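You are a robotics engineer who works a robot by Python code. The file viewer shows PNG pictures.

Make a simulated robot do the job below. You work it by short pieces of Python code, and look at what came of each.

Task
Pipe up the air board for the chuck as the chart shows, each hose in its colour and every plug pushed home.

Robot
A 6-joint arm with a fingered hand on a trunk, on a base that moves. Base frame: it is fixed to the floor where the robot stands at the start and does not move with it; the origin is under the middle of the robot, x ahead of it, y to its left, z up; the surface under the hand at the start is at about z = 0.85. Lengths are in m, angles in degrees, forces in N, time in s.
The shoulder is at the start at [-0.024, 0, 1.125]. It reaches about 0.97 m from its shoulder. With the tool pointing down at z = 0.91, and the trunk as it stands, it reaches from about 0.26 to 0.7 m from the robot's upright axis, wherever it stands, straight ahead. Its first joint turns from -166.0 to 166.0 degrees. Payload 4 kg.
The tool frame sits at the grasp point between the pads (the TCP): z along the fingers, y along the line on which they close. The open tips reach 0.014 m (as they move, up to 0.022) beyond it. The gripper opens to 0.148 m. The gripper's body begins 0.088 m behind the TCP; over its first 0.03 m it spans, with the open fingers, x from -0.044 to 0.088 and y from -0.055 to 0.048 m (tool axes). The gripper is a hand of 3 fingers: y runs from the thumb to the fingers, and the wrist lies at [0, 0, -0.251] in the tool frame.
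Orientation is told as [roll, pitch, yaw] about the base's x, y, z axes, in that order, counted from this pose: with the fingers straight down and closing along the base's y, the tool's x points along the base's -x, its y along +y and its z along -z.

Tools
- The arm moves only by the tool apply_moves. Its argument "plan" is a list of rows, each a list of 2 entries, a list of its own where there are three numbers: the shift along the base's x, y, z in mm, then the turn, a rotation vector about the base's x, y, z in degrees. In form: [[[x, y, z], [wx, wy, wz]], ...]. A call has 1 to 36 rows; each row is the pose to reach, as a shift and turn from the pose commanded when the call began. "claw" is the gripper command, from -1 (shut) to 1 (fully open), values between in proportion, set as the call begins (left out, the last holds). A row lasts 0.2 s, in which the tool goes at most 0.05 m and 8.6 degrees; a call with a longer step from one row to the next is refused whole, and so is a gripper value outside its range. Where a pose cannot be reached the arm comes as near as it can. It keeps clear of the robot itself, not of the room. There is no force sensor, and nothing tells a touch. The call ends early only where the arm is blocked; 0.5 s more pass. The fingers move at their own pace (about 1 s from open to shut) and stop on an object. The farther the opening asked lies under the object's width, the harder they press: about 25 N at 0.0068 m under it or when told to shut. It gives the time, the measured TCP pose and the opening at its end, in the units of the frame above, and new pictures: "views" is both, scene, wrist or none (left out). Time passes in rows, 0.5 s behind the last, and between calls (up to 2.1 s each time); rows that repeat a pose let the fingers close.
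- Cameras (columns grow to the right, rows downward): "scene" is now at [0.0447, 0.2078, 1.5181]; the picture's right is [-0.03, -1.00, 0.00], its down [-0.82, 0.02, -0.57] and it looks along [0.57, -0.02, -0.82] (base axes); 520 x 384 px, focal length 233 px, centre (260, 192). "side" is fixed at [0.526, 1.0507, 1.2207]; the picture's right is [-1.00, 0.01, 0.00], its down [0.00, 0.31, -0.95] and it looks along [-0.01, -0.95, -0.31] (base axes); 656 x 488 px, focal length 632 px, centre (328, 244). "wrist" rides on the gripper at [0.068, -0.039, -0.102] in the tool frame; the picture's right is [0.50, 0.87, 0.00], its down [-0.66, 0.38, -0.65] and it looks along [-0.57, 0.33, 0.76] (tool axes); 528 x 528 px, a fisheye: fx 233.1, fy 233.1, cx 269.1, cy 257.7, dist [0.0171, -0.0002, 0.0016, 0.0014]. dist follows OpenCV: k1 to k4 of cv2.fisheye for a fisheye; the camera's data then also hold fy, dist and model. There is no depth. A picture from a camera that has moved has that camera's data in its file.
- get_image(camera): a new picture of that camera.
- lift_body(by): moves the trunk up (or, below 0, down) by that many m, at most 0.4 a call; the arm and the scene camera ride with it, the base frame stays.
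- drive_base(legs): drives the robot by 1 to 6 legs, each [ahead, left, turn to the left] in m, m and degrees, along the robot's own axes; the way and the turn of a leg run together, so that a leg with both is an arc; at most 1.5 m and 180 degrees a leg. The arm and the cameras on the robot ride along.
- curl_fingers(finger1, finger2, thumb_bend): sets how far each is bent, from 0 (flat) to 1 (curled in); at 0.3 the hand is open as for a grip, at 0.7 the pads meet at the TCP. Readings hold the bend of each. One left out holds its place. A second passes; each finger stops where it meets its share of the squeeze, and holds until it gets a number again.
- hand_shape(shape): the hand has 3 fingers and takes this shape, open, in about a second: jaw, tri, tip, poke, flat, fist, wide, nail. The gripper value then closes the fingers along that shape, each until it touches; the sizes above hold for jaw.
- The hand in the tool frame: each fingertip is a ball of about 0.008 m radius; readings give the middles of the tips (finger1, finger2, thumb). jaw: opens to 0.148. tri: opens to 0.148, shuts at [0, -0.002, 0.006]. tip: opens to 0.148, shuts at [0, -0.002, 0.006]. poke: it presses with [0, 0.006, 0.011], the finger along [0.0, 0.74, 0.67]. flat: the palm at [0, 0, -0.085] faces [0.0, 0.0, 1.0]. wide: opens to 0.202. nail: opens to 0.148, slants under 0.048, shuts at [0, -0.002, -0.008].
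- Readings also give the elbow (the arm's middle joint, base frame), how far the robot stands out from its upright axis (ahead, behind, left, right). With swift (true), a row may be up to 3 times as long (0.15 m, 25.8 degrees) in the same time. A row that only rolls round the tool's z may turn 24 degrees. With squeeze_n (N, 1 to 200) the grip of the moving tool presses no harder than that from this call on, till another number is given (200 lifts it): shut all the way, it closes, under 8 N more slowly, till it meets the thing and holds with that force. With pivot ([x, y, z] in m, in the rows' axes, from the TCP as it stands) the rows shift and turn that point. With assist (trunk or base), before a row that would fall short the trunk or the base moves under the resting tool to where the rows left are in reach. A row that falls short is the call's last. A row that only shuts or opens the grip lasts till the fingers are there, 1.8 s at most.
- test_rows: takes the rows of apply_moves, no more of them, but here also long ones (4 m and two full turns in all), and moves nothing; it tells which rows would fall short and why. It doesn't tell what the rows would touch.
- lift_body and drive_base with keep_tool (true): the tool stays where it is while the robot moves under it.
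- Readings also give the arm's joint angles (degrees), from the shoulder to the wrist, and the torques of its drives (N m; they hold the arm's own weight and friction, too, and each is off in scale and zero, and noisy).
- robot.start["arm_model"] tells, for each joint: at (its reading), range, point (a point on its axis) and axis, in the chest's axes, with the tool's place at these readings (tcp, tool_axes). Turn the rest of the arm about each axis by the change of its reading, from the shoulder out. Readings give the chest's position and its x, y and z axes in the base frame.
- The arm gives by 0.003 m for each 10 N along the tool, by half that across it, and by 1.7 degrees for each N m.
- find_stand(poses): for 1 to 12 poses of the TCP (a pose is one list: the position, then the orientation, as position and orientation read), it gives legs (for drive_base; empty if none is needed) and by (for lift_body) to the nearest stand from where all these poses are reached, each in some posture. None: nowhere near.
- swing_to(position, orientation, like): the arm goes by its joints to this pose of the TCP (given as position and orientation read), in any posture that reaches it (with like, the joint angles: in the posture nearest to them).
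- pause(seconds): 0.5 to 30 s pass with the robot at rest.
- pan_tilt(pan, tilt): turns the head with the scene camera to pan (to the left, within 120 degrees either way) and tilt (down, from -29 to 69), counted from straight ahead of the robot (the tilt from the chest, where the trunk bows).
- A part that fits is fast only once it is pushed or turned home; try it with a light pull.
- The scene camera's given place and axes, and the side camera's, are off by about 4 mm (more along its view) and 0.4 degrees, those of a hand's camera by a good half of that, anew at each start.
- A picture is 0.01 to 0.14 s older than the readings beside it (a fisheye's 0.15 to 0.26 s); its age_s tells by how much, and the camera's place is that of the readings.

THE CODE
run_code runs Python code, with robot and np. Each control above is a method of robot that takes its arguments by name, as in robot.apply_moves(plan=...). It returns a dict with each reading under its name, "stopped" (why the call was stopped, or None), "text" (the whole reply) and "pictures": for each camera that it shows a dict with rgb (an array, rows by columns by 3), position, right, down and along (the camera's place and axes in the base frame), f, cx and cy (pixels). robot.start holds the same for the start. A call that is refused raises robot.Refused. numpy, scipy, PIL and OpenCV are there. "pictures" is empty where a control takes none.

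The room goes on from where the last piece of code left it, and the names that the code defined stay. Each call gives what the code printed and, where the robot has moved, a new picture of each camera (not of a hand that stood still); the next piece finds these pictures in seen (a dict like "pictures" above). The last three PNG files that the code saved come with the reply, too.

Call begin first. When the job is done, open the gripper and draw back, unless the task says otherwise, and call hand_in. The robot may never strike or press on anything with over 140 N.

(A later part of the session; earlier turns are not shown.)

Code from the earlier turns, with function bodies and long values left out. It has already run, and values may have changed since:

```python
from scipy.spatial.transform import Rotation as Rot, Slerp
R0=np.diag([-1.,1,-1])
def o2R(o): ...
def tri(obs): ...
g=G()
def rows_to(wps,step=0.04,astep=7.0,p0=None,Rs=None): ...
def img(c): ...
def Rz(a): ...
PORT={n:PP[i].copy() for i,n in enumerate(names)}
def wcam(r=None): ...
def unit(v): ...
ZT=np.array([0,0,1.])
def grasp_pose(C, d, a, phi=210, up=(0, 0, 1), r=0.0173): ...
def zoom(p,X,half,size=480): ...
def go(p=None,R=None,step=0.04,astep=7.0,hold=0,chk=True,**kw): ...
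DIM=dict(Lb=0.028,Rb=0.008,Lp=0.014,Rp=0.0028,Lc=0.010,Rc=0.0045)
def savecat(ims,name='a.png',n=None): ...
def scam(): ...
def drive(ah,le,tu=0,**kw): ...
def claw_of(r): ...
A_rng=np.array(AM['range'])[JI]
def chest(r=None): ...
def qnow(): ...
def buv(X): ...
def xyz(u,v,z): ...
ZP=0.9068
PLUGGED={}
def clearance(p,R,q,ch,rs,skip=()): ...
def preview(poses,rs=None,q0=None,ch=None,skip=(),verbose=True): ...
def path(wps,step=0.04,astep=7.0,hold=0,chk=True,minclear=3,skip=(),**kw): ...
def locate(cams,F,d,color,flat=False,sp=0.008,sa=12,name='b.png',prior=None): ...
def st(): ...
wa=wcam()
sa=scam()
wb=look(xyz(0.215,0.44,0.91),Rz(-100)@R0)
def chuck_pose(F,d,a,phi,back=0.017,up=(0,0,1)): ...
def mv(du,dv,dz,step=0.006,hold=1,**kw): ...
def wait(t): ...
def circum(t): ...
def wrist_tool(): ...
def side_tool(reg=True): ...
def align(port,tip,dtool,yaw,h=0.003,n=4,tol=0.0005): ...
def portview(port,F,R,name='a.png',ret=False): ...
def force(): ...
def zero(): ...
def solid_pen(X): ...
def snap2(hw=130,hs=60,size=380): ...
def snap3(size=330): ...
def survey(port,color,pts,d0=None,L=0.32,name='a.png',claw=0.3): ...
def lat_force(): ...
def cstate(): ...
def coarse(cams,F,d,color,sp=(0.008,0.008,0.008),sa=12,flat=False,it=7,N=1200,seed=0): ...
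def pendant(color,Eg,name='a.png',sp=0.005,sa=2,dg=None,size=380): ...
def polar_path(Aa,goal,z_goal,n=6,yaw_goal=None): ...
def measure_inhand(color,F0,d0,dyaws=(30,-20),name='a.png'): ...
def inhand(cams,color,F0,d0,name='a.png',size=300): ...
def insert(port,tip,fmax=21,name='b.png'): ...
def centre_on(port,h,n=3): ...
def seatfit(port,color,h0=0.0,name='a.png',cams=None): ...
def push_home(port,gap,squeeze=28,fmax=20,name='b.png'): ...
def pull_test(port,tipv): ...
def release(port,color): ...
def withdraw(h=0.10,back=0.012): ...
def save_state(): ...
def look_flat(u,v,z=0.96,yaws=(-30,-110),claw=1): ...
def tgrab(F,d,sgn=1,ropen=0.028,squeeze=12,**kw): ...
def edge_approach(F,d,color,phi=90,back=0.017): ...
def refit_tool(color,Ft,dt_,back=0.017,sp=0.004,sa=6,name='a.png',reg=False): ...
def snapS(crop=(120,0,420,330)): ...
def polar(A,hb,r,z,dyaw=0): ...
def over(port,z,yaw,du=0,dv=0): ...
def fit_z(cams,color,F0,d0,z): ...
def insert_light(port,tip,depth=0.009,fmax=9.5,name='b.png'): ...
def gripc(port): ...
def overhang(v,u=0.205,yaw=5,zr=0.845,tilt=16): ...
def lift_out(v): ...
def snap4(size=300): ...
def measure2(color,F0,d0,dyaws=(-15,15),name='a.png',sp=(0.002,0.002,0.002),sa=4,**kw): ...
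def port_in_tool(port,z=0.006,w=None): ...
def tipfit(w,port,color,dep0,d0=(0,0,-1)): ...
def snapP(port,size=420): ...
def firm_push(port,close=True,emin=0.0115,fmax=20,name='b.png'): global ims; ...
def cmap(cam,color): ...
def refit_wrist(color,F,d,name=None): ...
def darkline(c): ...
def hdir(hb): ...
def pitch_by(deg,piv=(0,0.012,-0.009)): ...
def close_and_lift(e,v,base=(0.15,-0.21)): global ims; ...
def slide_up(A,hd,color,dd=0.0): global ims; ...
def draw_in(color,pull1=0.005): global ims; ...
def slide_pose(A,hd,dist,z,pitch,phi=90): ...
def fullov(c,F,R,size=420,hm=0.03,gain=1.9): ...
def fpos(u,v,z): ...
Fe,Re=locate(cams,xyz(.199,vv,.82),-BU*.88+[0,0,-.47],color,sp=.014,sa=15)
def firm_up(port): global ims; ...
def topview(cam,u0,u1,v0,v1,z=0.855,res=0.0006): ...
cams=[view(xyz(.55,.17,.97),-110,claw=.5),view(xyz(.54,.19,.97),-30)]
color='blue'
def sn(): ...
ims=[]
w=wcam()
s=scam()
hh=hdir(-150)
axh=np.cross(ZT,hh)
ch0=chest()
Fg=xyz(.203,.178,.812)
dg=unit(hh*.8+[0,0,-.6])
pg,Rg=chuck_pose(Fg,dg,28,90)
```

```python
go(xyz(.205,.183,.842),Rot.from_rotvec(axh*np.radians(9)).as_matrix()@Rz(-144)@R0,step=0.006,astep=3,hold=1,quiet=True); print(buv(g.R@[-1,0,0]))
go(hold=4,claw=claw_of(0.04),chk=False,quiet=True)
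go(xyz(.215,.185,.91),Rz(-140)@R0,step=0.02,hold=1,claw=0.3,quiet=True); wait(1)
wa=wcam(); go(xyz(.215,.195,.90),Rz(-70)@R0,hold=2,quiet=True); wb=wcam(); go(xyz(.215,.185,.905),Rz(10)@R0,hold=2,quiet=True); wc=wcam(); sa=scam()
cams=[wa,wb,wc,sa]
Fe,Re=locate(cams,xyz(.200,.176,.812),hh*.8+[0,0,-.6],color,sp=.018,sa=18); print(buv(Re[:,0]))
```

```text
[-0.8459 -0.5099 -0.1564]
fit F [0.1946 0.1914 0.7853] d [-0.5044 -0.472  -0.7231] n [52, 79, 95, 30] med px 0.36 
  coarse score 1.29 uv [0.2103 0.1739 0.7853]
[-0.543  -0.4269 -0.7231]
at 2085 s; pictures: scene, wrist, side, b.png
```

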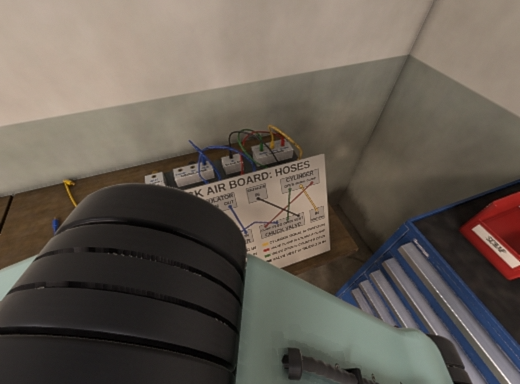

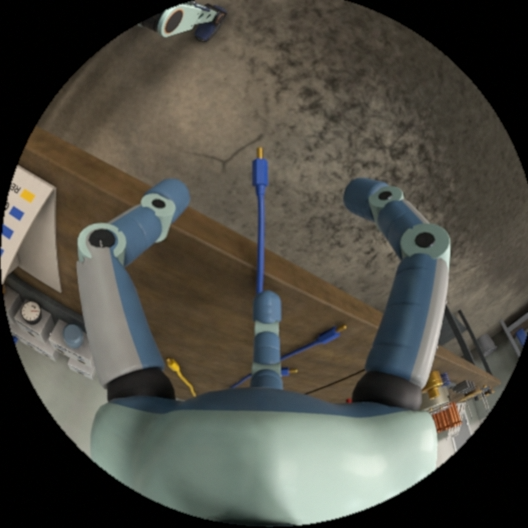

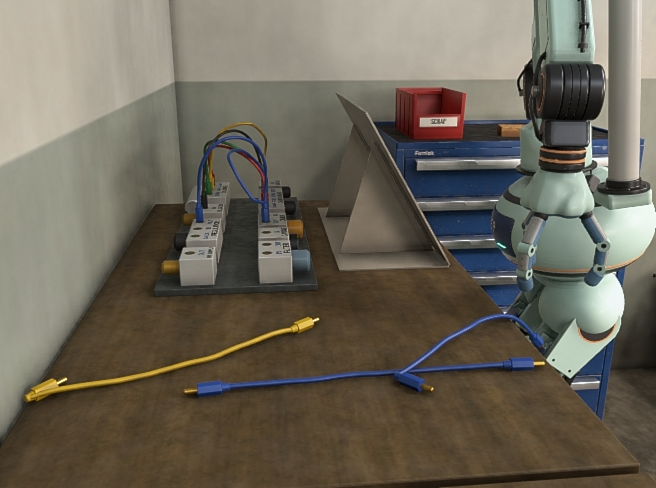

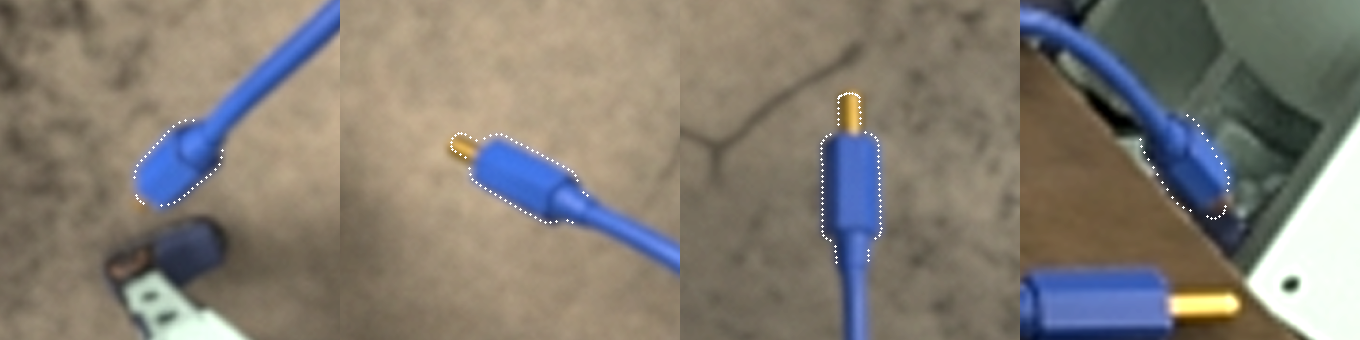

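```python
for phi in (70,80,90,100,110):
    print(phi,[(a,clearance(*chuck_pose(Fe,Re[:,0],a,phi),None,None,[0.021]*3)[0][0::2]) for a in (16,22,25,28,31,34,38)])
```

```text
70 [(16, (-6.0, 'f2')), (22, (-2.0, 'f2')), (25, (0.1, 'f2')), (28, (2.3, 'f2')), (31, (4.5, 'f2')), (34, (6.9, 'f2')), (38, (9.2, 'f2'))]
80 [(16, (-9.9, 'f2')), (22, (-6.1, 'f2')), (25, (-4.1, 'f2')), (28, (-2.0, 'f2')), (31, (0.2, 'f2')), (34, (2.4, 'f2')), (38, (4.5, 'f2'))]
90 [(16, (-12.6, 'f2')), (22, (-9.1, 'f2')), (25, (-7.1, 'f2')), (28, (-5.1, 'f2')), (31, (-3.1, 'f2')), (34, (-1.0, 'f2')), (38, (1.0, 'f2'))]
100 [(16, (-14.2, 'f2')), (22, (-10.9, 'f2')), (25, (-9.0, 'f2')), (28, (-7.1, 'f2')), (31, (-5.1, 'f2')), (34, (-3.2, 'f2')), (38, (-1.2, 'f2'))]
110 [(16, (-14.6, 'f2')), (22, (-11.5, 'f2')), (25, (-9.7, 'f2')), (28, (-7.8, 'f2')), (31, (-5.9, 'f2')), (34, (-4.1, 'f2')), (38, (-2.2, 'f2'))]
at 2085 s; pictures: none, as the robot has not moved
```

```python
def edge_approach2(F,d,color,a,phi,back=0.017):
    pg,Rg=chuck_pose(F,d,a,phi,back); ar=np.radians(a); upv=Rg@np.array([0,-np.cos(ar),-np.sin(ar)]); upv=unit(upv-d*(upv@d))
    pre=pg+0.03*upv+[0,0,0.04]
    go(pre,Rg,claw=claw_of(0.021),quiet=True); go(pg+0.025*upv,Rg,step=0.012,hold=1,quiet=True); go(pg,Rg,step=0.006,hold=3,minclear=-2,quiet=True)
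    cams=[wrist_tool(),side_tool(False)]; c0=dict(tcp=np.array(g.last['position']),Rt=o2R(g.last['orientation']))
    Ft,dt_=c0['Rt'].T@(F-c0['tcp']),c0['Rt'].T@d
    F2,R2=locate(cams,Ft,dt_,color,sp=0.002,sa=3,name='a.png')
    e=F2-back*R2[:,0]-[0,0,0.006]; e2=Ft-back*dt_-[0,0,0.006]; print('grip point off by',(e*1000).round(1),'by readings',(e2*1000).round(1))
    return e,e2
go(g.p+[0,0,0.02],Rz(-45)@R0,claw=claw_of(0.021),quiet=True)
e,e2=edge_approach2(Fe,Re[:,0],color,28,70)
```

```text
fit F [-0.0086 -0.0054  0.0275] d [-0.1702 -0.5267  0.8328] n [73, 5] med px 0.22 
  coarse score 1.24 uv [-0.0091 -0.0046  0.0275]
grip point off by [-5.7  3.6  7.3] by readings [0.3 1.3 0.4]
at 2091 s; pictures: scene, wrist, side, a.png
```

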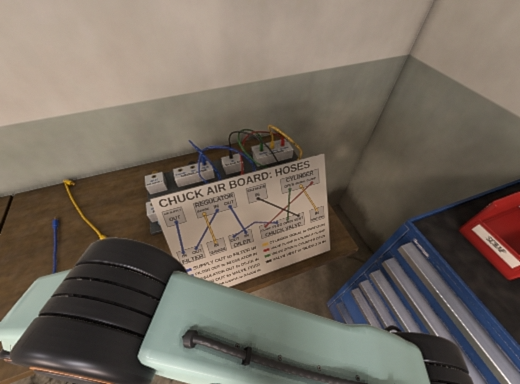

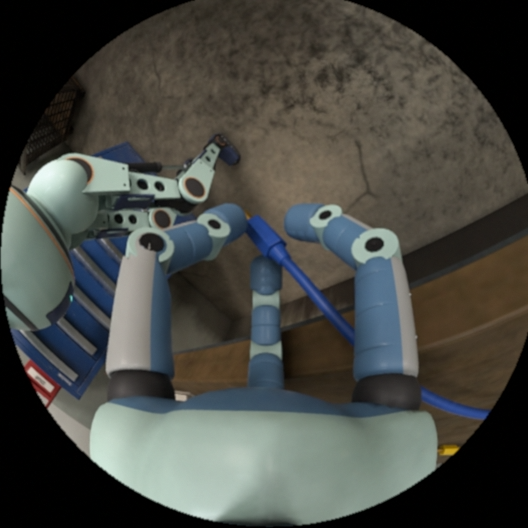

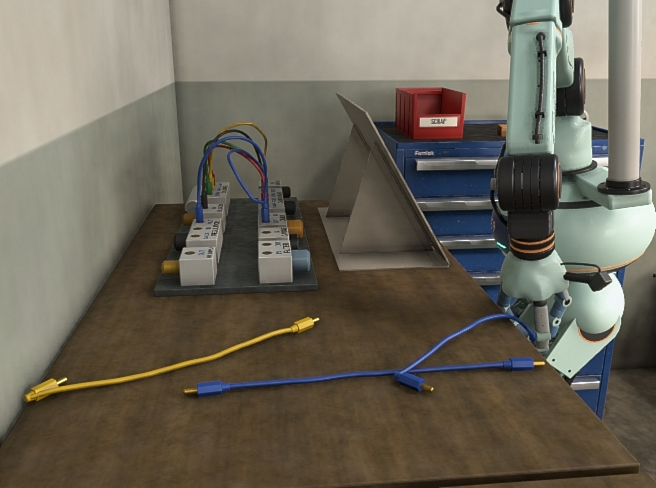

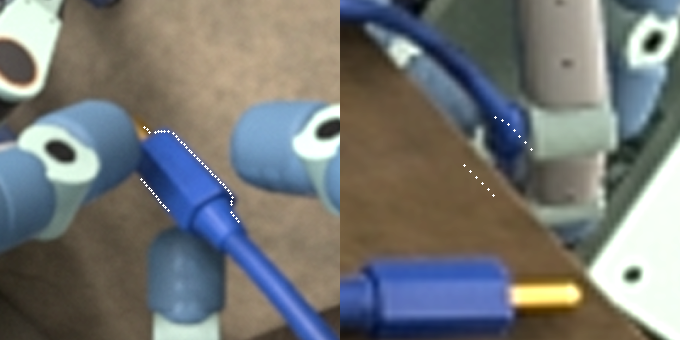

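```python
go(g.p+g.R@np.array([-0.0004,0.0010,0.0010]),hold=3,quiet=True,minclear=-1.5); ims=[]; snap3()
go(hold=5,claw=-1,squeeze_n=25,chk=False,quiet=True); cstate(); snap3()
t=np.array(g.last['fingertips']); c=circum(t); Rr=np.linalg.norm(t[0,:2]-c)
if np.linalg.norm(c)<0.0035 and Rr>0.0102:
    go(g.p+xyz(-0.005,0,0.05),None,step=0.012,quiet=True,minclear=-3)
    go(xyz(0.215,.185,0.92),Rot.from_rotvec(0.6*Rot.from_matrix(Rz(-50)@R0@g.R.T).as_rotvec()).as_matrix()@g.R,step=0.015,astep=5,quiet=True,minclear=-3); cstate(); snap3()
savecat(ims,'b.png')
```

```text
tips [[9.8, 5.6, 3.9], [-11.3, 5.8, 5.0], [-0.3, -9.5, 5.3]] centre [-0.8  1.8] R 11.3 angles [ 20. 159. -88.]
tips [[11.0, 6.6, 4.0], [-11.3, 6.8, 5.6], [1.0, -8.4, 4.1]] centre [-0.2  3.2] R 11.7 angles [ 17. 162. -84.]
at 2097 s; pictures: scene, wrist, side, b.png
```

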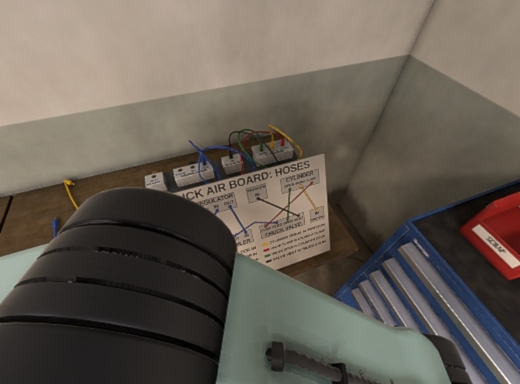

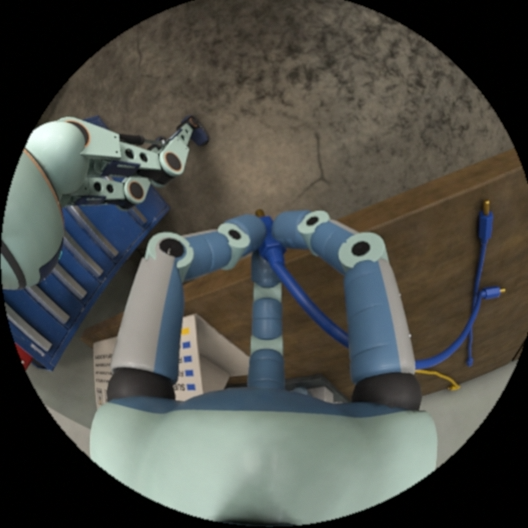

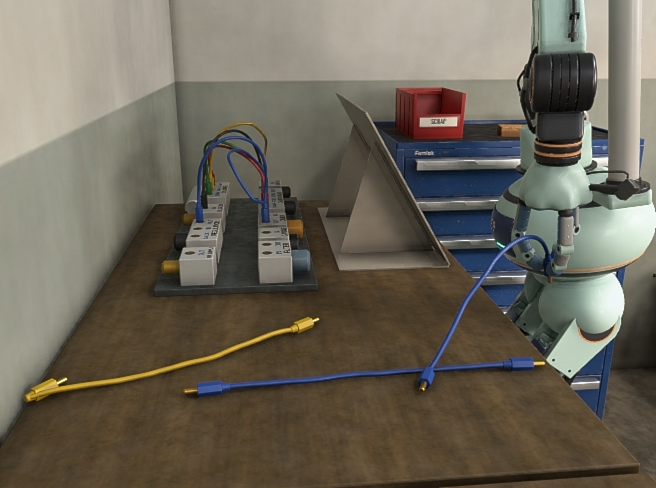

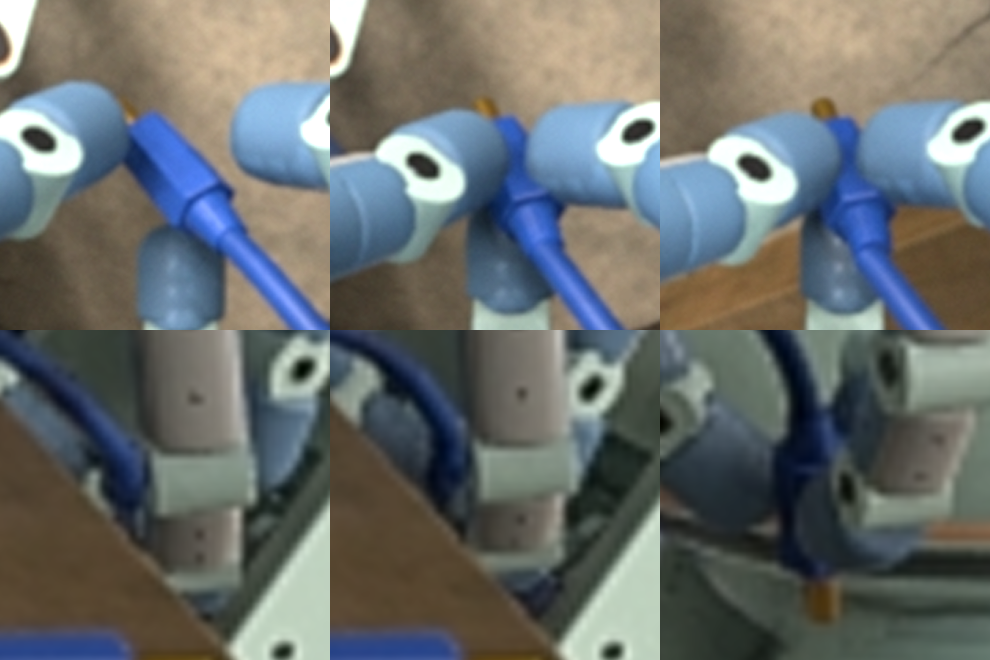

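```python
ims=[]
go(xyz(.26,.215,.97),Rz(-50)@R0,step=0.012,astep=4,quiet=True); cstate()
b=np.array(g.last['robot x, y, heading'])
drive(0.08-b[0],-0.19-b[1],keep_tool=True); cstate()
go(xyz(.31,.25,1.08),Rz(-50)@R0,step=0.012,quiet=True); cstate(); snapS((300,0,640,374))
go(xyz(.34,.26,1.19),Rz(-55)@R0,step=0.012,quiet=True); cstate(); snapS((300,0,640,374))
savecat(ims)
```

```text
tips [[10.6, 7.4, 5.1], [-9.6, 7.3, 5.3], [1.0, -8.4, 4.1]] centre [0.5 2.7] R 11.1 angles [ 25. 156. -88.]
base [0.0803, -0.1848, -0.1] chest [0.0249, -0.187, 1.1281] tcp [0.2386, 0.2363, 0.9712] None
tips [[10.6, 7.4, 5.1], [-9.6, 7.3, 5.3], [1.0, -8.4, 4.1]] centre [0.5 2.7] R 11.1 angles [ 25. 156. -88.]
tips [[10.6, 7.4, 5.1], [-9.6, 7.3, 5.3], [-0.3, -8.4, 5.1]] centre [0.5 2.7] R 11.1 angles [ 25. 156. -94.]
tips [[9.8, 6.2, 4.2], [-9.8, 6.0, 4.2], [0.7, -9.9, 5.3]] centre [0.1 1.1] R 11.0 angles [ 28. 154. -87.]
at 2109 s; pictures: scene, wrist, side, a.png
```

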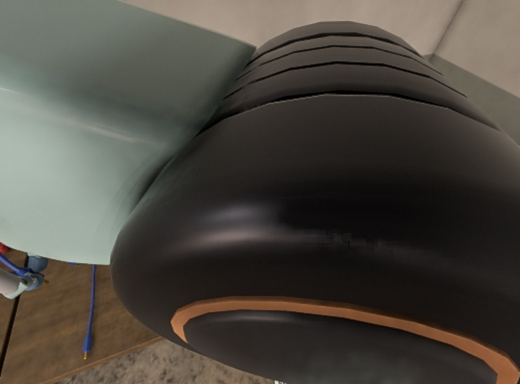

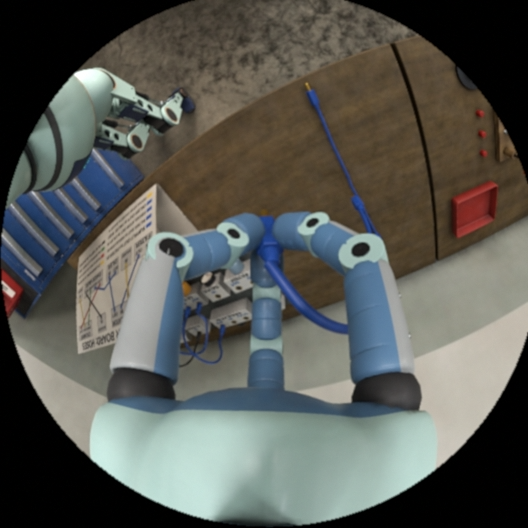

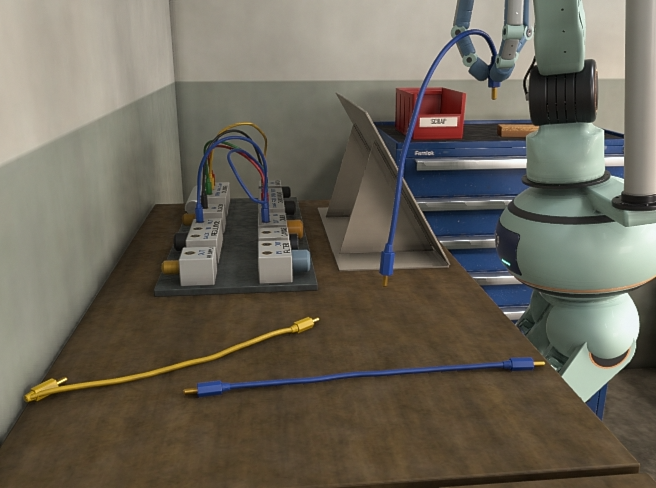

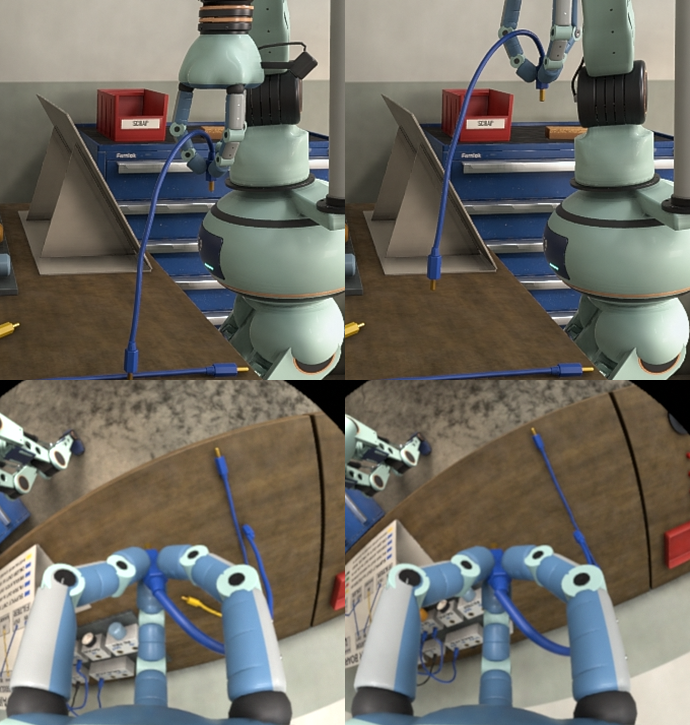

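```python
go(xyz(0.43,.26,1.19),Rz(-60)@R0,step=0.015,astep=3,quiet=True)
b=np.array(g.last['robot x, y, heading']); drive(0.15-b[0],-0.21-b[1]); wait(1); print(buv(g.p)); cstate()
Fi,Ri=measure_inhand(color,np.array([0.0,-0.001,0.021]),unit([0,-0.12,1.]),dyaws=(25,-25))
```

```text
base [0.1499, -0.2141, -0.4] chest [0.0967, -0.2135, 1.1292] tcp [0.4786, 0.2697, 1.1894] None
[0.5    0.2276 1.1894]
tips [[10.8, 5.8, 4.2], [-10.1, 5.6, 4.2], [0.7, -9.9, 5.3]] centre [0.4 1.4] R 11.3 angles [ 23. 158. -88.]
fit F [-0.0002 -0.0005  0.0203] d [-0.0317 -0.0543  0.998 ] n [33, 44, 40, 38, 44, 34] med px 0.26 
in hand F [-0.2 -0.5 20.3] tip [-0.7 -1.3 34.9] tilt xy [-1.8 -3.1] centre [0.  0.2 4.1]
at 2123 s; pictures: scene, wrist, side, a.png
```

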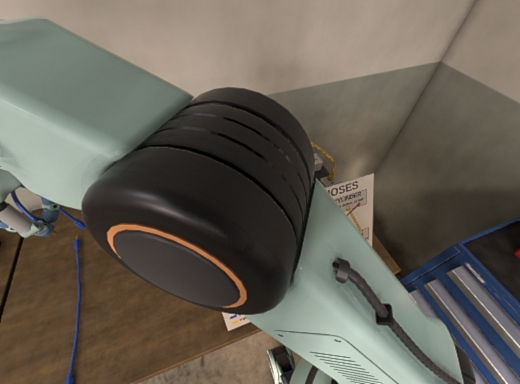

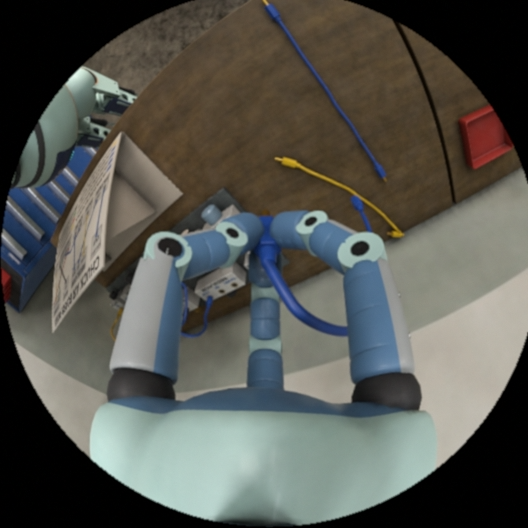

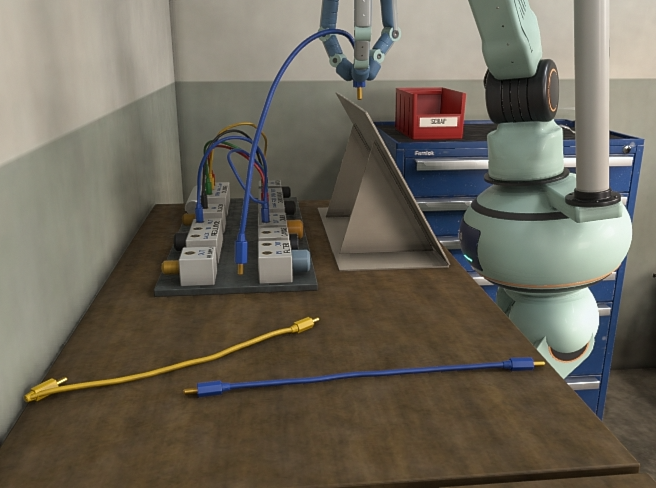

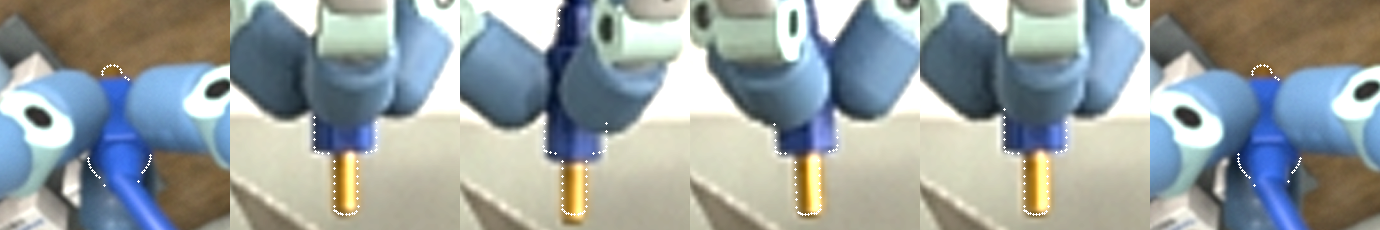

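```python
w=wcam(); s=scam()
X,res=tri([(w,358,203),(s,241,251)]); print(buv(X),res, 'tcp',buv(g.p), g.last['orientation'])
o=buv(X-g.p); print('offset',o,'heading',np.degrees(np.arctan2(o[1],o[0])),'r',np.hypot(*o[:2]))
anchor='REG IN'; dest='FILTER OUT'
for y in range(-60,41,10):
    p,R=over(anchor,ZP+0.020,y)
    print(y,clearance(p,R,None,None,[.011]*3,skip=('reg',))[:2],clearance(p,R,None,None,[.021,.021,.021],skip=('reg',))[:1])
```

```text
[0.6442 0.296  0.9868] [array([0.4998, 1.3931]), array([1.6509, 1.0469])] tcp [0.5    0.2276 1.1894] [0.1, -0.1, -60.1]
offset [ 0.1442  0.0684 -0.2026] heading 25.36779662578526 r 0.159622859462385
-60 [(16.7, 'plug REG OUT', 'f2'), (48.8, 'board', 'f1')] [(16.9, 'plug REG OUT', 'f2')]
-50 [(16.7, 'plug REG OUT', 'th'), (48.8, 'board', 'f1')] [(16.9, 'plug REG OUT', 'th')]
-40 [(11.7, 'plug REG OUT', 'th'), (48.8, 'board', 'f1')] [(11.7, 'plug REG OUT', 'th')]
-30 [(6.0, 'plug REG OUT', 'th'), (48.8, 'board', 'f1')] [(5.9, 'plug REG OUT', 'th')]
-20 [(0.7, 'plug REG OUT', 'th'), (48.8, 'board', 'f1')] [(0.3, 'plug REG OUT', 'th')]
-10 [(-3.2, 'plug REG OUT', 'th'), (48.8, 'board', 'f1')] [(-4.3, 'plug REG OUT', 'th')]
0 [(-4.0, 'plug REG OUT', 'th'), (48.8, 'board', 'f1')] [(-5.5, 'plug REG OUT', 'th')]
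10 [(-4.0, 'plug REG OUT', 'th'), (48.8, 'board', 'f1')] [(-5.5, 'plug REG OUT', 'th')]
20 [(-3.2, 'plug REG OUT', 'th'), (48.8, 'board', 'f1')] [(-4.3, 'plug REG OUT', 'th')]
30 [(0.7, 'plug REG OUT', 'th'), (48.8, 'board', 'f1')] [(0.3, 'plug REG OUT', 'th')]
40 [(6.0, 'plug REG OUT', 'th'), (48.8, 'board', 'f1')] [(5.9, 'plug REG OUT', 'th')]
at 2125 s; pictures: none, as the robot has not moved
```

```python
ims=[]
wps=[(xyz(.55,.19,1.18),Rz(-25)@R0),(xyz(.63,.10,1.15),Rz(0)@R0),(xyz(.70,.05,1.10),Rz(0)@R0),(xyz(.71,.025,1.072),Rz(0)@R0)]
path(wps,step=0.015,astep=3,quiet=True); wait(0.5); snapS((100,0,420,352)); cstate()
path([(xyz(.725,-.02,1.04),Rz(-10)@R0)],step=0.012,astep=3,quiet=True); snapS((100,0,420,352)); cstate()
path([(xyz(.733,-.065,1.0),Rz(-25)@R0),(xyz(.735,-.080,.975),Rz(-33)@R0)],step=0.01,astep=3,quiet=True); wait(0.5); snapS((100,0,420,352)); cstate()
savecat(ims,'b.png')
Fi,Ri=measure_inhand(color,Fi,Ri[:,0],dyaws=(12,-15))
```

```text
tips [[10.3, 5.8, 4.3], [-9.5, 6.8, 4.4], [0.4, -9.6, 3.5]] centre [0.2 1.4] R 11.0 angles [ 23. 151. -89.]
tips [[10.3, 5.8, 4.3], [-9.5, 6.8, 4.4], [0.4, -9.6, 3.5]] centre [0.2 1.4] R 11.0 angles [ 23. 151. -89.]
tips [[10.3, 5.8, 4.3], [-9.5, 6.8, 4.4], [0.4, -9.6, 3.5]] centre [0.2 1.4] R 11.0 angles [ 23. 151. -89.]
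fit F [ 0.0003 -0.0001  0.0204] d [-0.0441 -0.0487  0.9978] n [42, 19, 28, 26, 28, 42] med px 0.27 
in hand F [ 0.3 -0.1 20.4] tip [-0.4 -0.9 34.9] tilt xy [-2.5 -2.8] centre [0.2 1.4 4.1]
at 2143 s; pictures: scene, wrist, side, b.png, a.png
```

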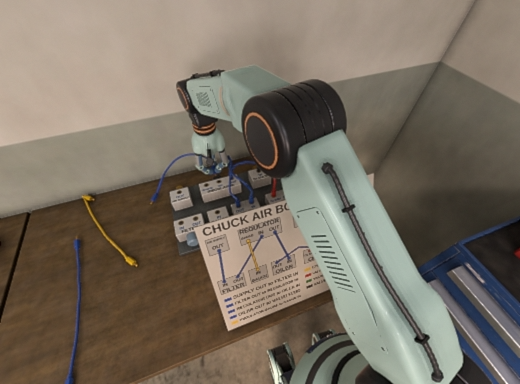

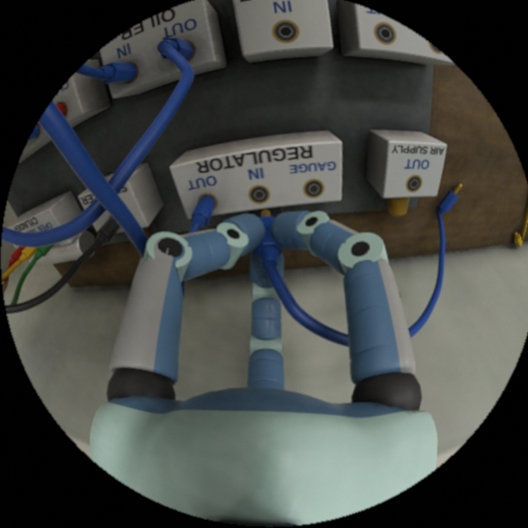

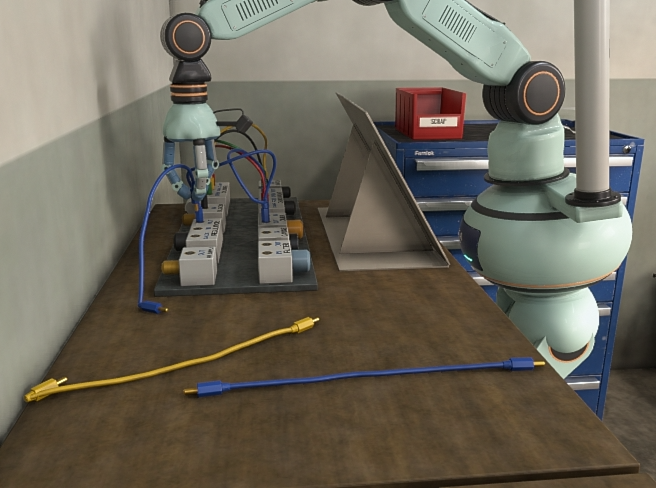

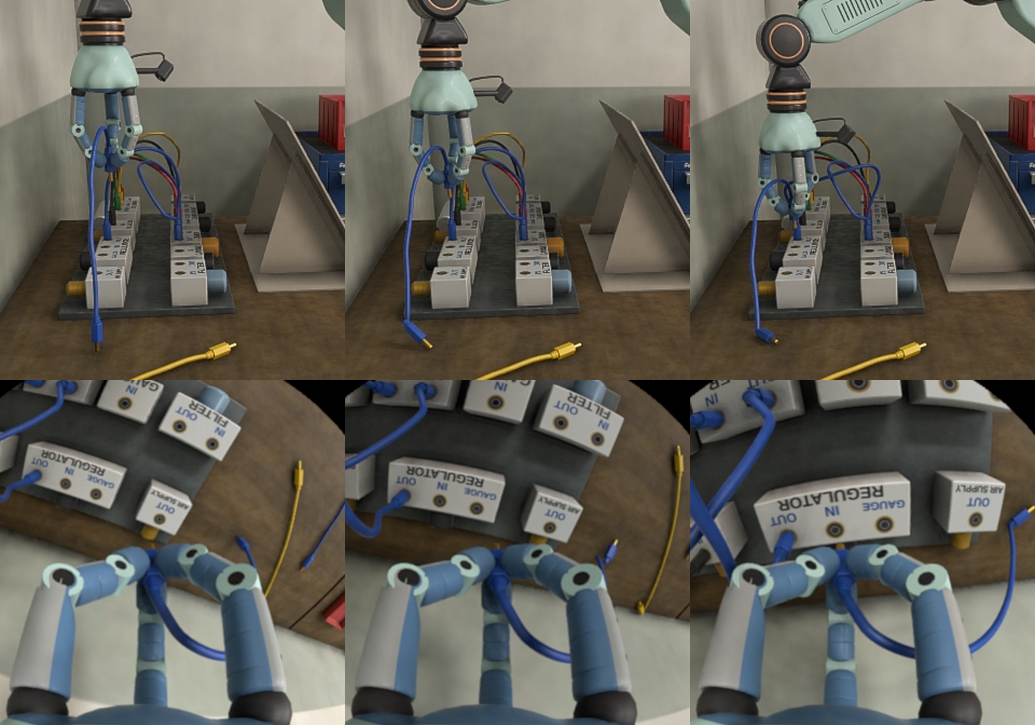

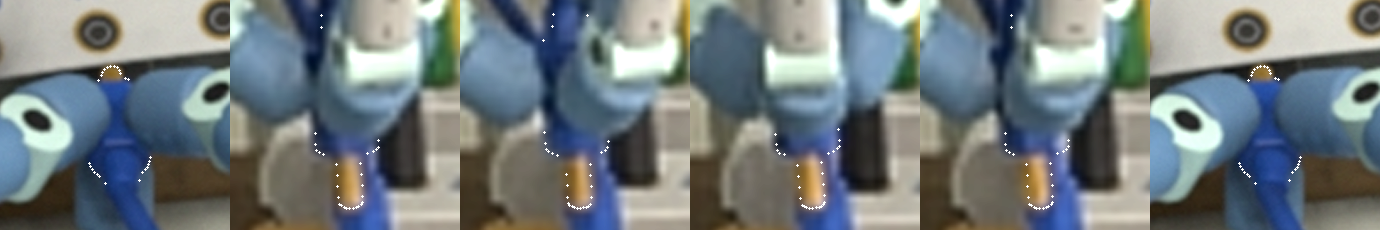

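```python
dt=Ri[:,0]; tip=Fi+DIM['Lp']*dt
zero()
align(anchor,tip,dt,-38)
print(force()); cstate(); portview(anchor,Fi,Ri)
a=img('scene'); s=scam(); savecat([np.clip(zoom(a,PORT[anchor]+[0,0,0.05],45,600)*1.3,0,255).astype(np.uint8),zoom(s,PORT[anchor]+[-0.03,0,0.05],75,600)],'b.png')
```

```text
tip err uvz [-1.1 -0.5  3.6]
tip err uvz [0.3 0.4 1.2]
tip err uvz [0.3 0.4 1.3]
tip err uvz [-0.3 -0.4  3. ]
-0.06068574174056985
tips [[10.3, 5.8, 4.3], [-9.5, 6.8, 4.4], [0.4, -9.6, 3.5]] centre [0.2 1.4] R 11.0 angles [ 23. 151. -89.]
at 2147 s; pictures: scene, wrist, side, a.png, b.png
```

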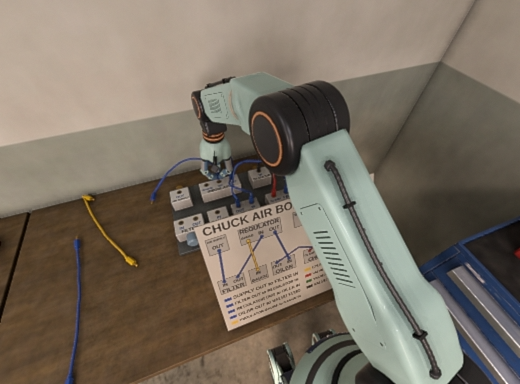

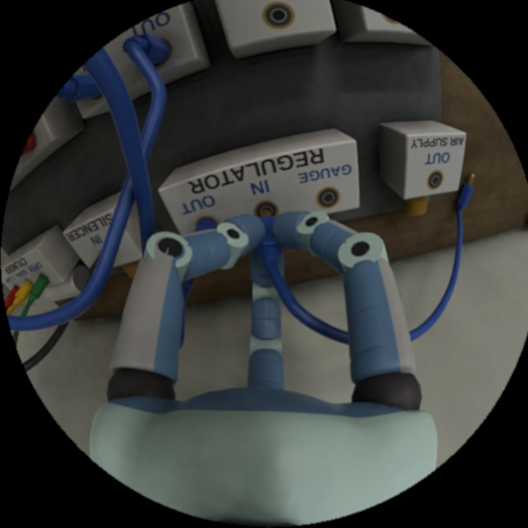

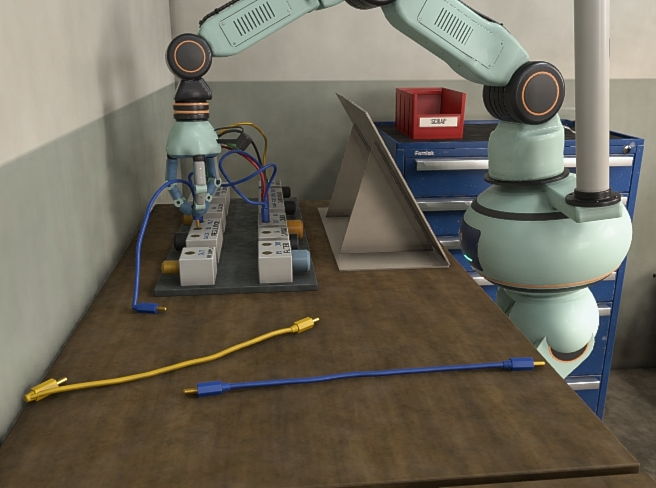

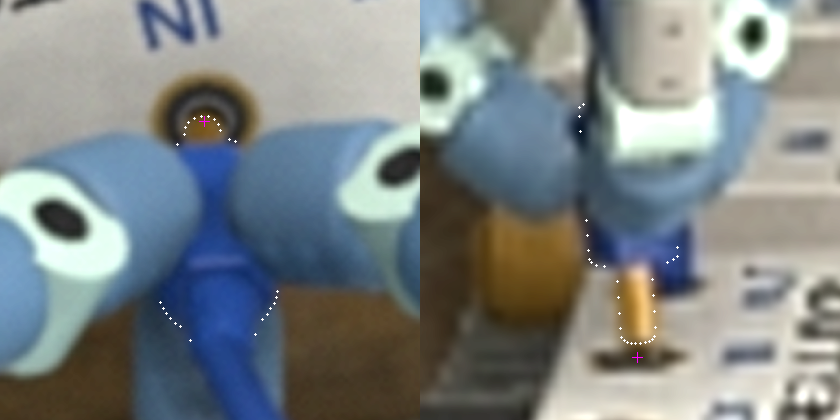

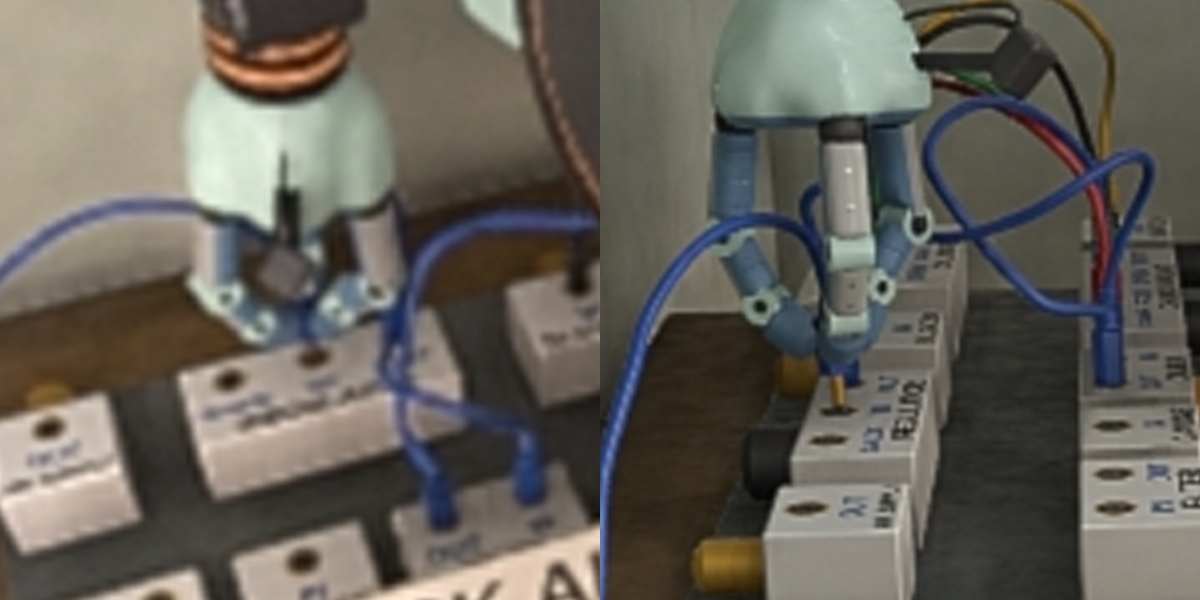

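```python
ok=insert(anchor,tip)
```

```text
1.2/-0N(0.6,-0.2) 1.8/1N(0.4,0.1) 3.3/4N(0.4,0.2) 4.1/4N(0.4,0.2) 5.6/4N(0.3,0.1) 7.4/5N(-0.3,-0.2) 7.9/7N(-0.0,-0.2) 9.8/11N(-1.0,0.1) 10.8/13N(-0.5,0.4) 13.3/12N(-0.3,0.2) 14.5/11N(-0.4,0.5) 15.1/14N(-0.4,0.1) 15.5/17N(-0.5,0.0) 15.6/19N(-0.4,0.1) 15.9/23N(-0.4,0.2)
seated? True
tips [[10.3, 5.8, 4.3], [-9.5, 6.8, 4.4], [0.4, -9.6, 3.5]] centre [0.2 1.4] R 11.0 angles [ 23. 151. -89.]
at 2157 s; pictures: scene, wrist, side, b.png
```

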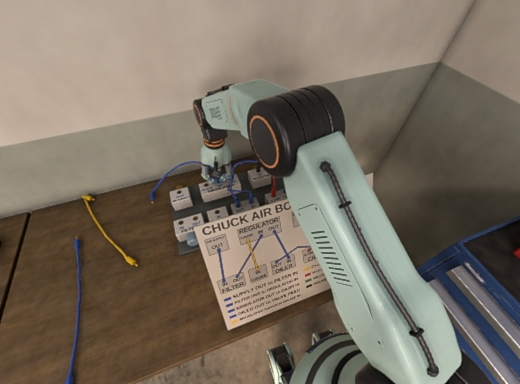

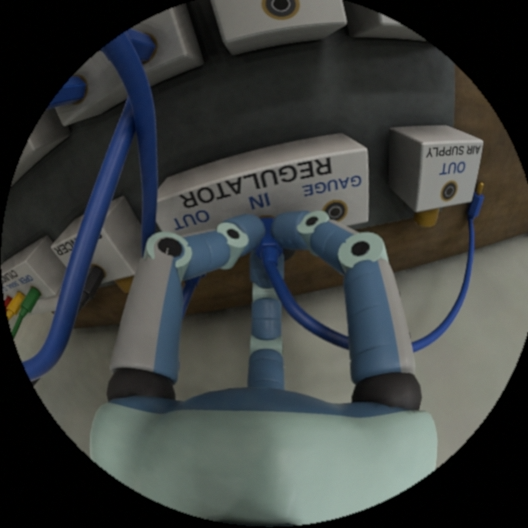

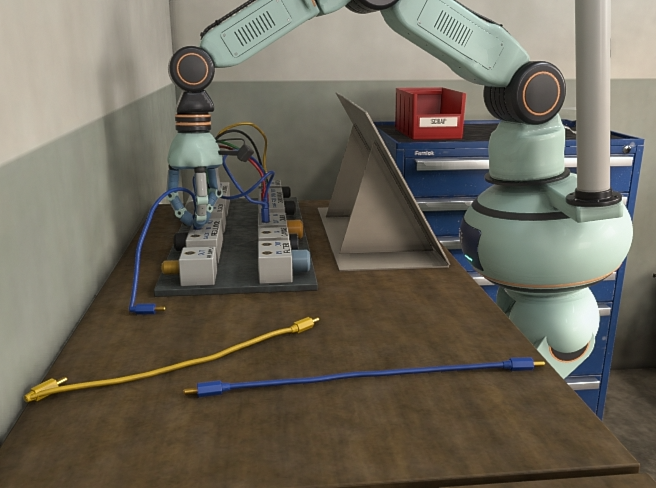

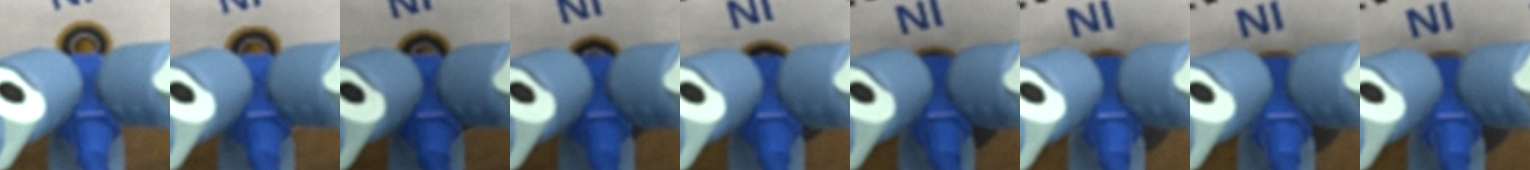

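```python
pull_test(anchor,tip)
go(hold=4,claw=claw_of(0.021),quiet=True,chk=False); PLUGGED[anchor]=color
ims=[]; snap2(130,70,330)
mv(0,0,20,step=0.008,chk=False); go(hold=2,claw=claw_of(0.027),quiet=True,chk=False); snap2(150,90,330)
for dz in (40,60):
    mv(0,4,dz,step=0.012,chk=False); snap2(150,90,330)
savecat(ims,'b.png')
gap=seatfit(anchor,color,0.0)
```

```text
pull and re-press 15.7/15N 15.7/11N 15.1/3N 14.8/0N 14.5/-3N 14.2/-6N 14.4/-2N 14.4/1N 14.8/6N 15.2/12N 15.6/18N
REG IN gap 0.1 mm tilt [ 7.7 -0.7]
at 2169 s; pictures: scene, wrist, side, b.png, a.png
```

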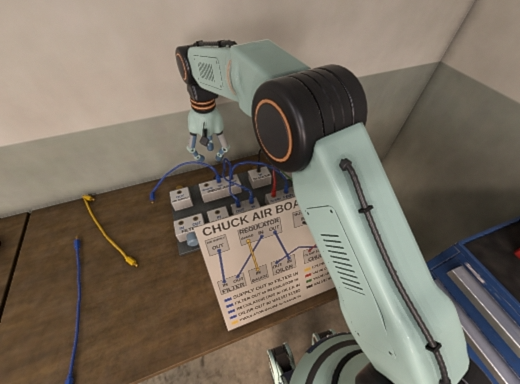

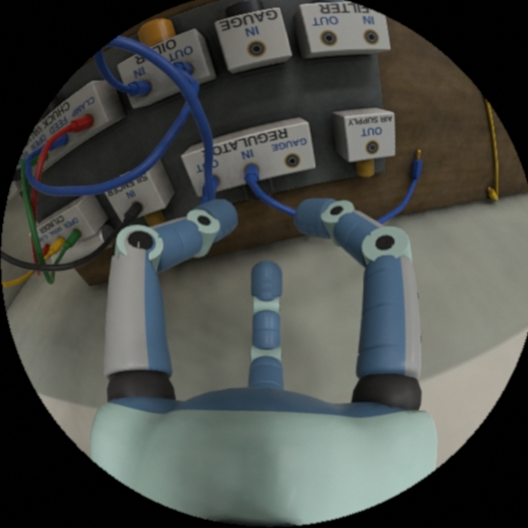

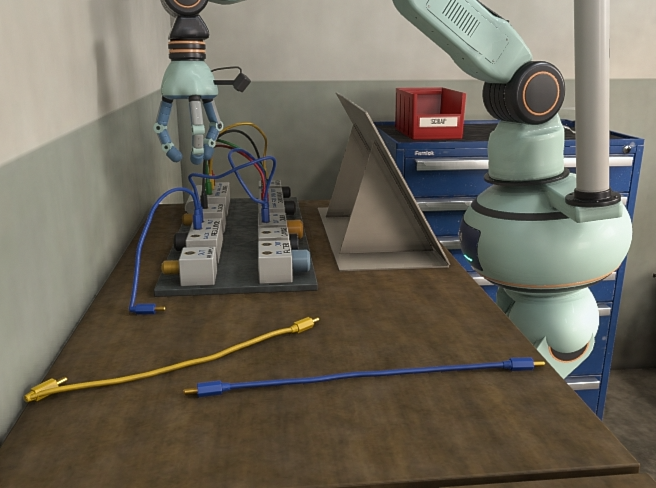

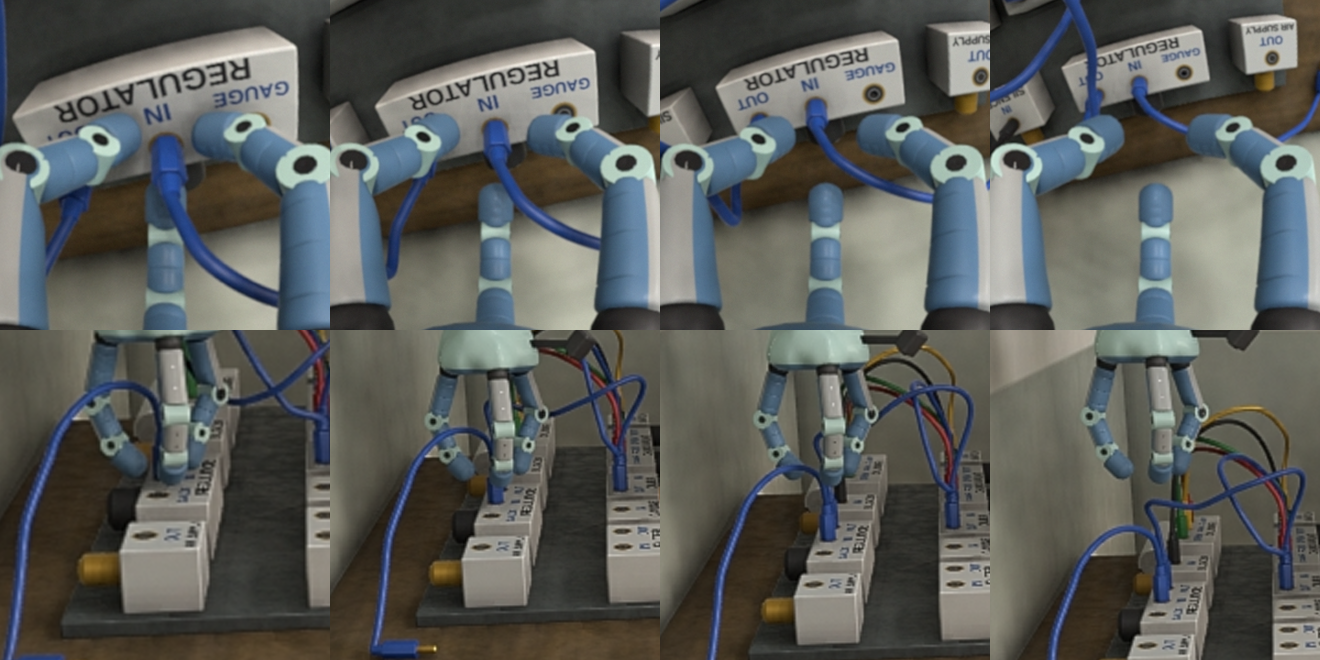

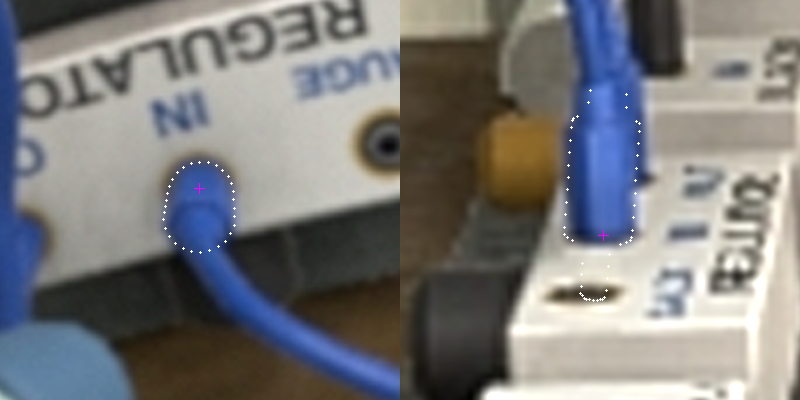

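```python
save_state()
Cv,cams=survey(anchor,color,[(.71,.0,1.07,-40),(.70,.05,1.05,-110),(.70,.06,1.04,-160)])
A=PORT[anchor]+[0,0,.034]
for i in (12,14,16,18):
  for rot in (0,15,25):
    Cc=Cv[i]; dc=Rz(rot)@unit(Cv[i+2]-Cv[i-2]); upv=unit(ZT-dc*dc[2]); pg,Rg=grasp_pose(Cc-0.012*upv,dc,28,90,r=0.0)
    print(i,rot,buv(pg).round(3),'pitch',np.degrees(np.arcsin(-Rg[2,2])).round(0),'hd',np.degrees(np.arctan2(*buv(dc)[1::-1])).round(0),end=' '); preview(rows_to([(pg+[0,0,.07],Rg),(pg,Rg)],.04,7),[.022,.022,.034])
```

```text
[[736.0, -86.0, 941.0], [740.0, -78.0, 969.0], [753.0, -56.0, 984.0], [768.0, -31.0, 987.0], [782.0, -5.0, 981.0], [792.0, 20.0, 970.0], [798.0, 45.0, 954.0], [804.0, 69.0, 936.0], [808.0, 90.0, 916.0], [808.0, 111.0, 894.0], [810.0, 133.0, 874.0]]
12 0 [ 0.779 -0.013  0.974] pitch 46.0 hd 65.0 preview: margin (42.5, 5) ikerr 0.0000 q end [-10.  42.  80.  59.  43.  77.] [(32.9, 'wall', 'cam', 8), (47.2, 'reg', 'f2', 10), (49.6, 'plug REG IN', 'f2', 10)]
12 15 [ 0.781 -0.013  0.974] pitch 46.0 hd 80.0 preview: margin (41.5, 5) ikerr 0.0000 q end [-9. 48. 66. 51. 58. 75.] [(13.4, 'wall', 'cam', 7), (40.1, 'plug REG IN', 'f2', 9), (46.4, 'reg', 'f2', 9)]
12 25 [ 0.782 -0.013  0.974] pitch 46.0 hd 90.0 preview: margin (38.7, 3) ikerr 0.0000 q end [-8. 54. 54. 47. 70. 74.] [(2.7, 'wall', 'cam', 6), (35.7, 'plug REG IN', 'f2', 8), (46.1, 'reg', 'f2', 8)]
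14 0 [0.786 0.004 0.968] pitch 53.0 hd 71.0 preview: margin (41.5, 5) ikerr 0.0000 q end [-13.  46.  69.  44.  49.  89.] [(13.7, 'wall', 'cam', 7), (44.4, 'supply', 'f2', 9), (46.3, 'reg', 'f2', 9)]
14 15 [0.789 0.003 0.968] pitch 53.0 hd 86.0 preview: margin (38.2, 3) ikerr 0.0000 q end [-12.  53.  54.  40.  64.  83.] [(-1.0, 'wall', 'cam', 5), (44.1, 'reg', 'f2', 7), (46.8, 'supply', 'f2', 7)]
14 25 [0.79  0.003 0.968] pitch 53.0 hd 96.0 preview: margin (21.2, 3) ikerr 0.0001 q end [-12.  60.  39.  37.  76.  80.] [(-8.1, 'wall', 'cam', 5), (43.1, 'reg', 'f2', 7), (45.0, 'plug REG IN', 'f2', 7)]
16 0 [0.792 0.02  0.959] pitch 59.0 hd 75.0 preview: margin (40.7, 5) ikerr 0.0000 q end [-16.  50.  59.  33.  54.  97.] [(1.4, 'wall', 'cam', 6), (36.5, 'supply', 'f2', 8), (44.2, 'supfit', 'f2', 8)]
16 15 [0.794 0.019 0.959] pitch 59.0 hd 90.0 preview: margin (25.5, 3) ikerr 0.0000 q end [-15.  58.  43.  31.  69.  89.] [(-9.1, 'wall', 'cam', 4), (38.3, 'supply', 'f2', 6), (43.7, 'reg', 'f2', 6)]
16 25 [0.796 0.02  0.959] pitch 59.0 hd 100.0 preview: margin (-6.0, 3) ikerr 0.0066 q end [-15.  69.  20.  30.  85.  86.] [(-13.3, 'wall', 'cam', 4), (-7.2, 'chart', 'upper', 4), (40.2, 'supply', 'f2', 6)]
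18 0 [0.796 0.036 0.949] pitch 61.0 hd 76.0 preview: margin (38.0, 3) ikerr 0.0000 q end [-18.  53.  54.  29.  56. 101.] [(-4.8, 'wall', 'cam', 5), (29.9, 'supply', 'f2', 7), (31.6, 'supfit', 'f2', 7)]
18 15 [0.798 0.036 0.949] pitch 61.0 hd 91.0 preview: margin (16.3, 3) ikerr 0.0001 q end [-17.  62.  35.  28.  72.  92.] [(-13.6, 'wall', 'cam', 4), (32.1, 'supply', 'f2', 6), (32.7, 'supfit', 'f2', 6)]
18 25 [0.8   0.036 0.949] pitch 61.0 hd 101.0 preview: margin (0.1, 3) ikerr 0.0160 q end [-17.  70.  18.  27.  84.  87.] [(-16.6, 'wall', 'cam', 4), (-7.6, 'chart', 'upper', 6), (34.0, 'supfit', 'f2', 6)]
at 2175 s; pictures: scene, wrist, side, a.png
```

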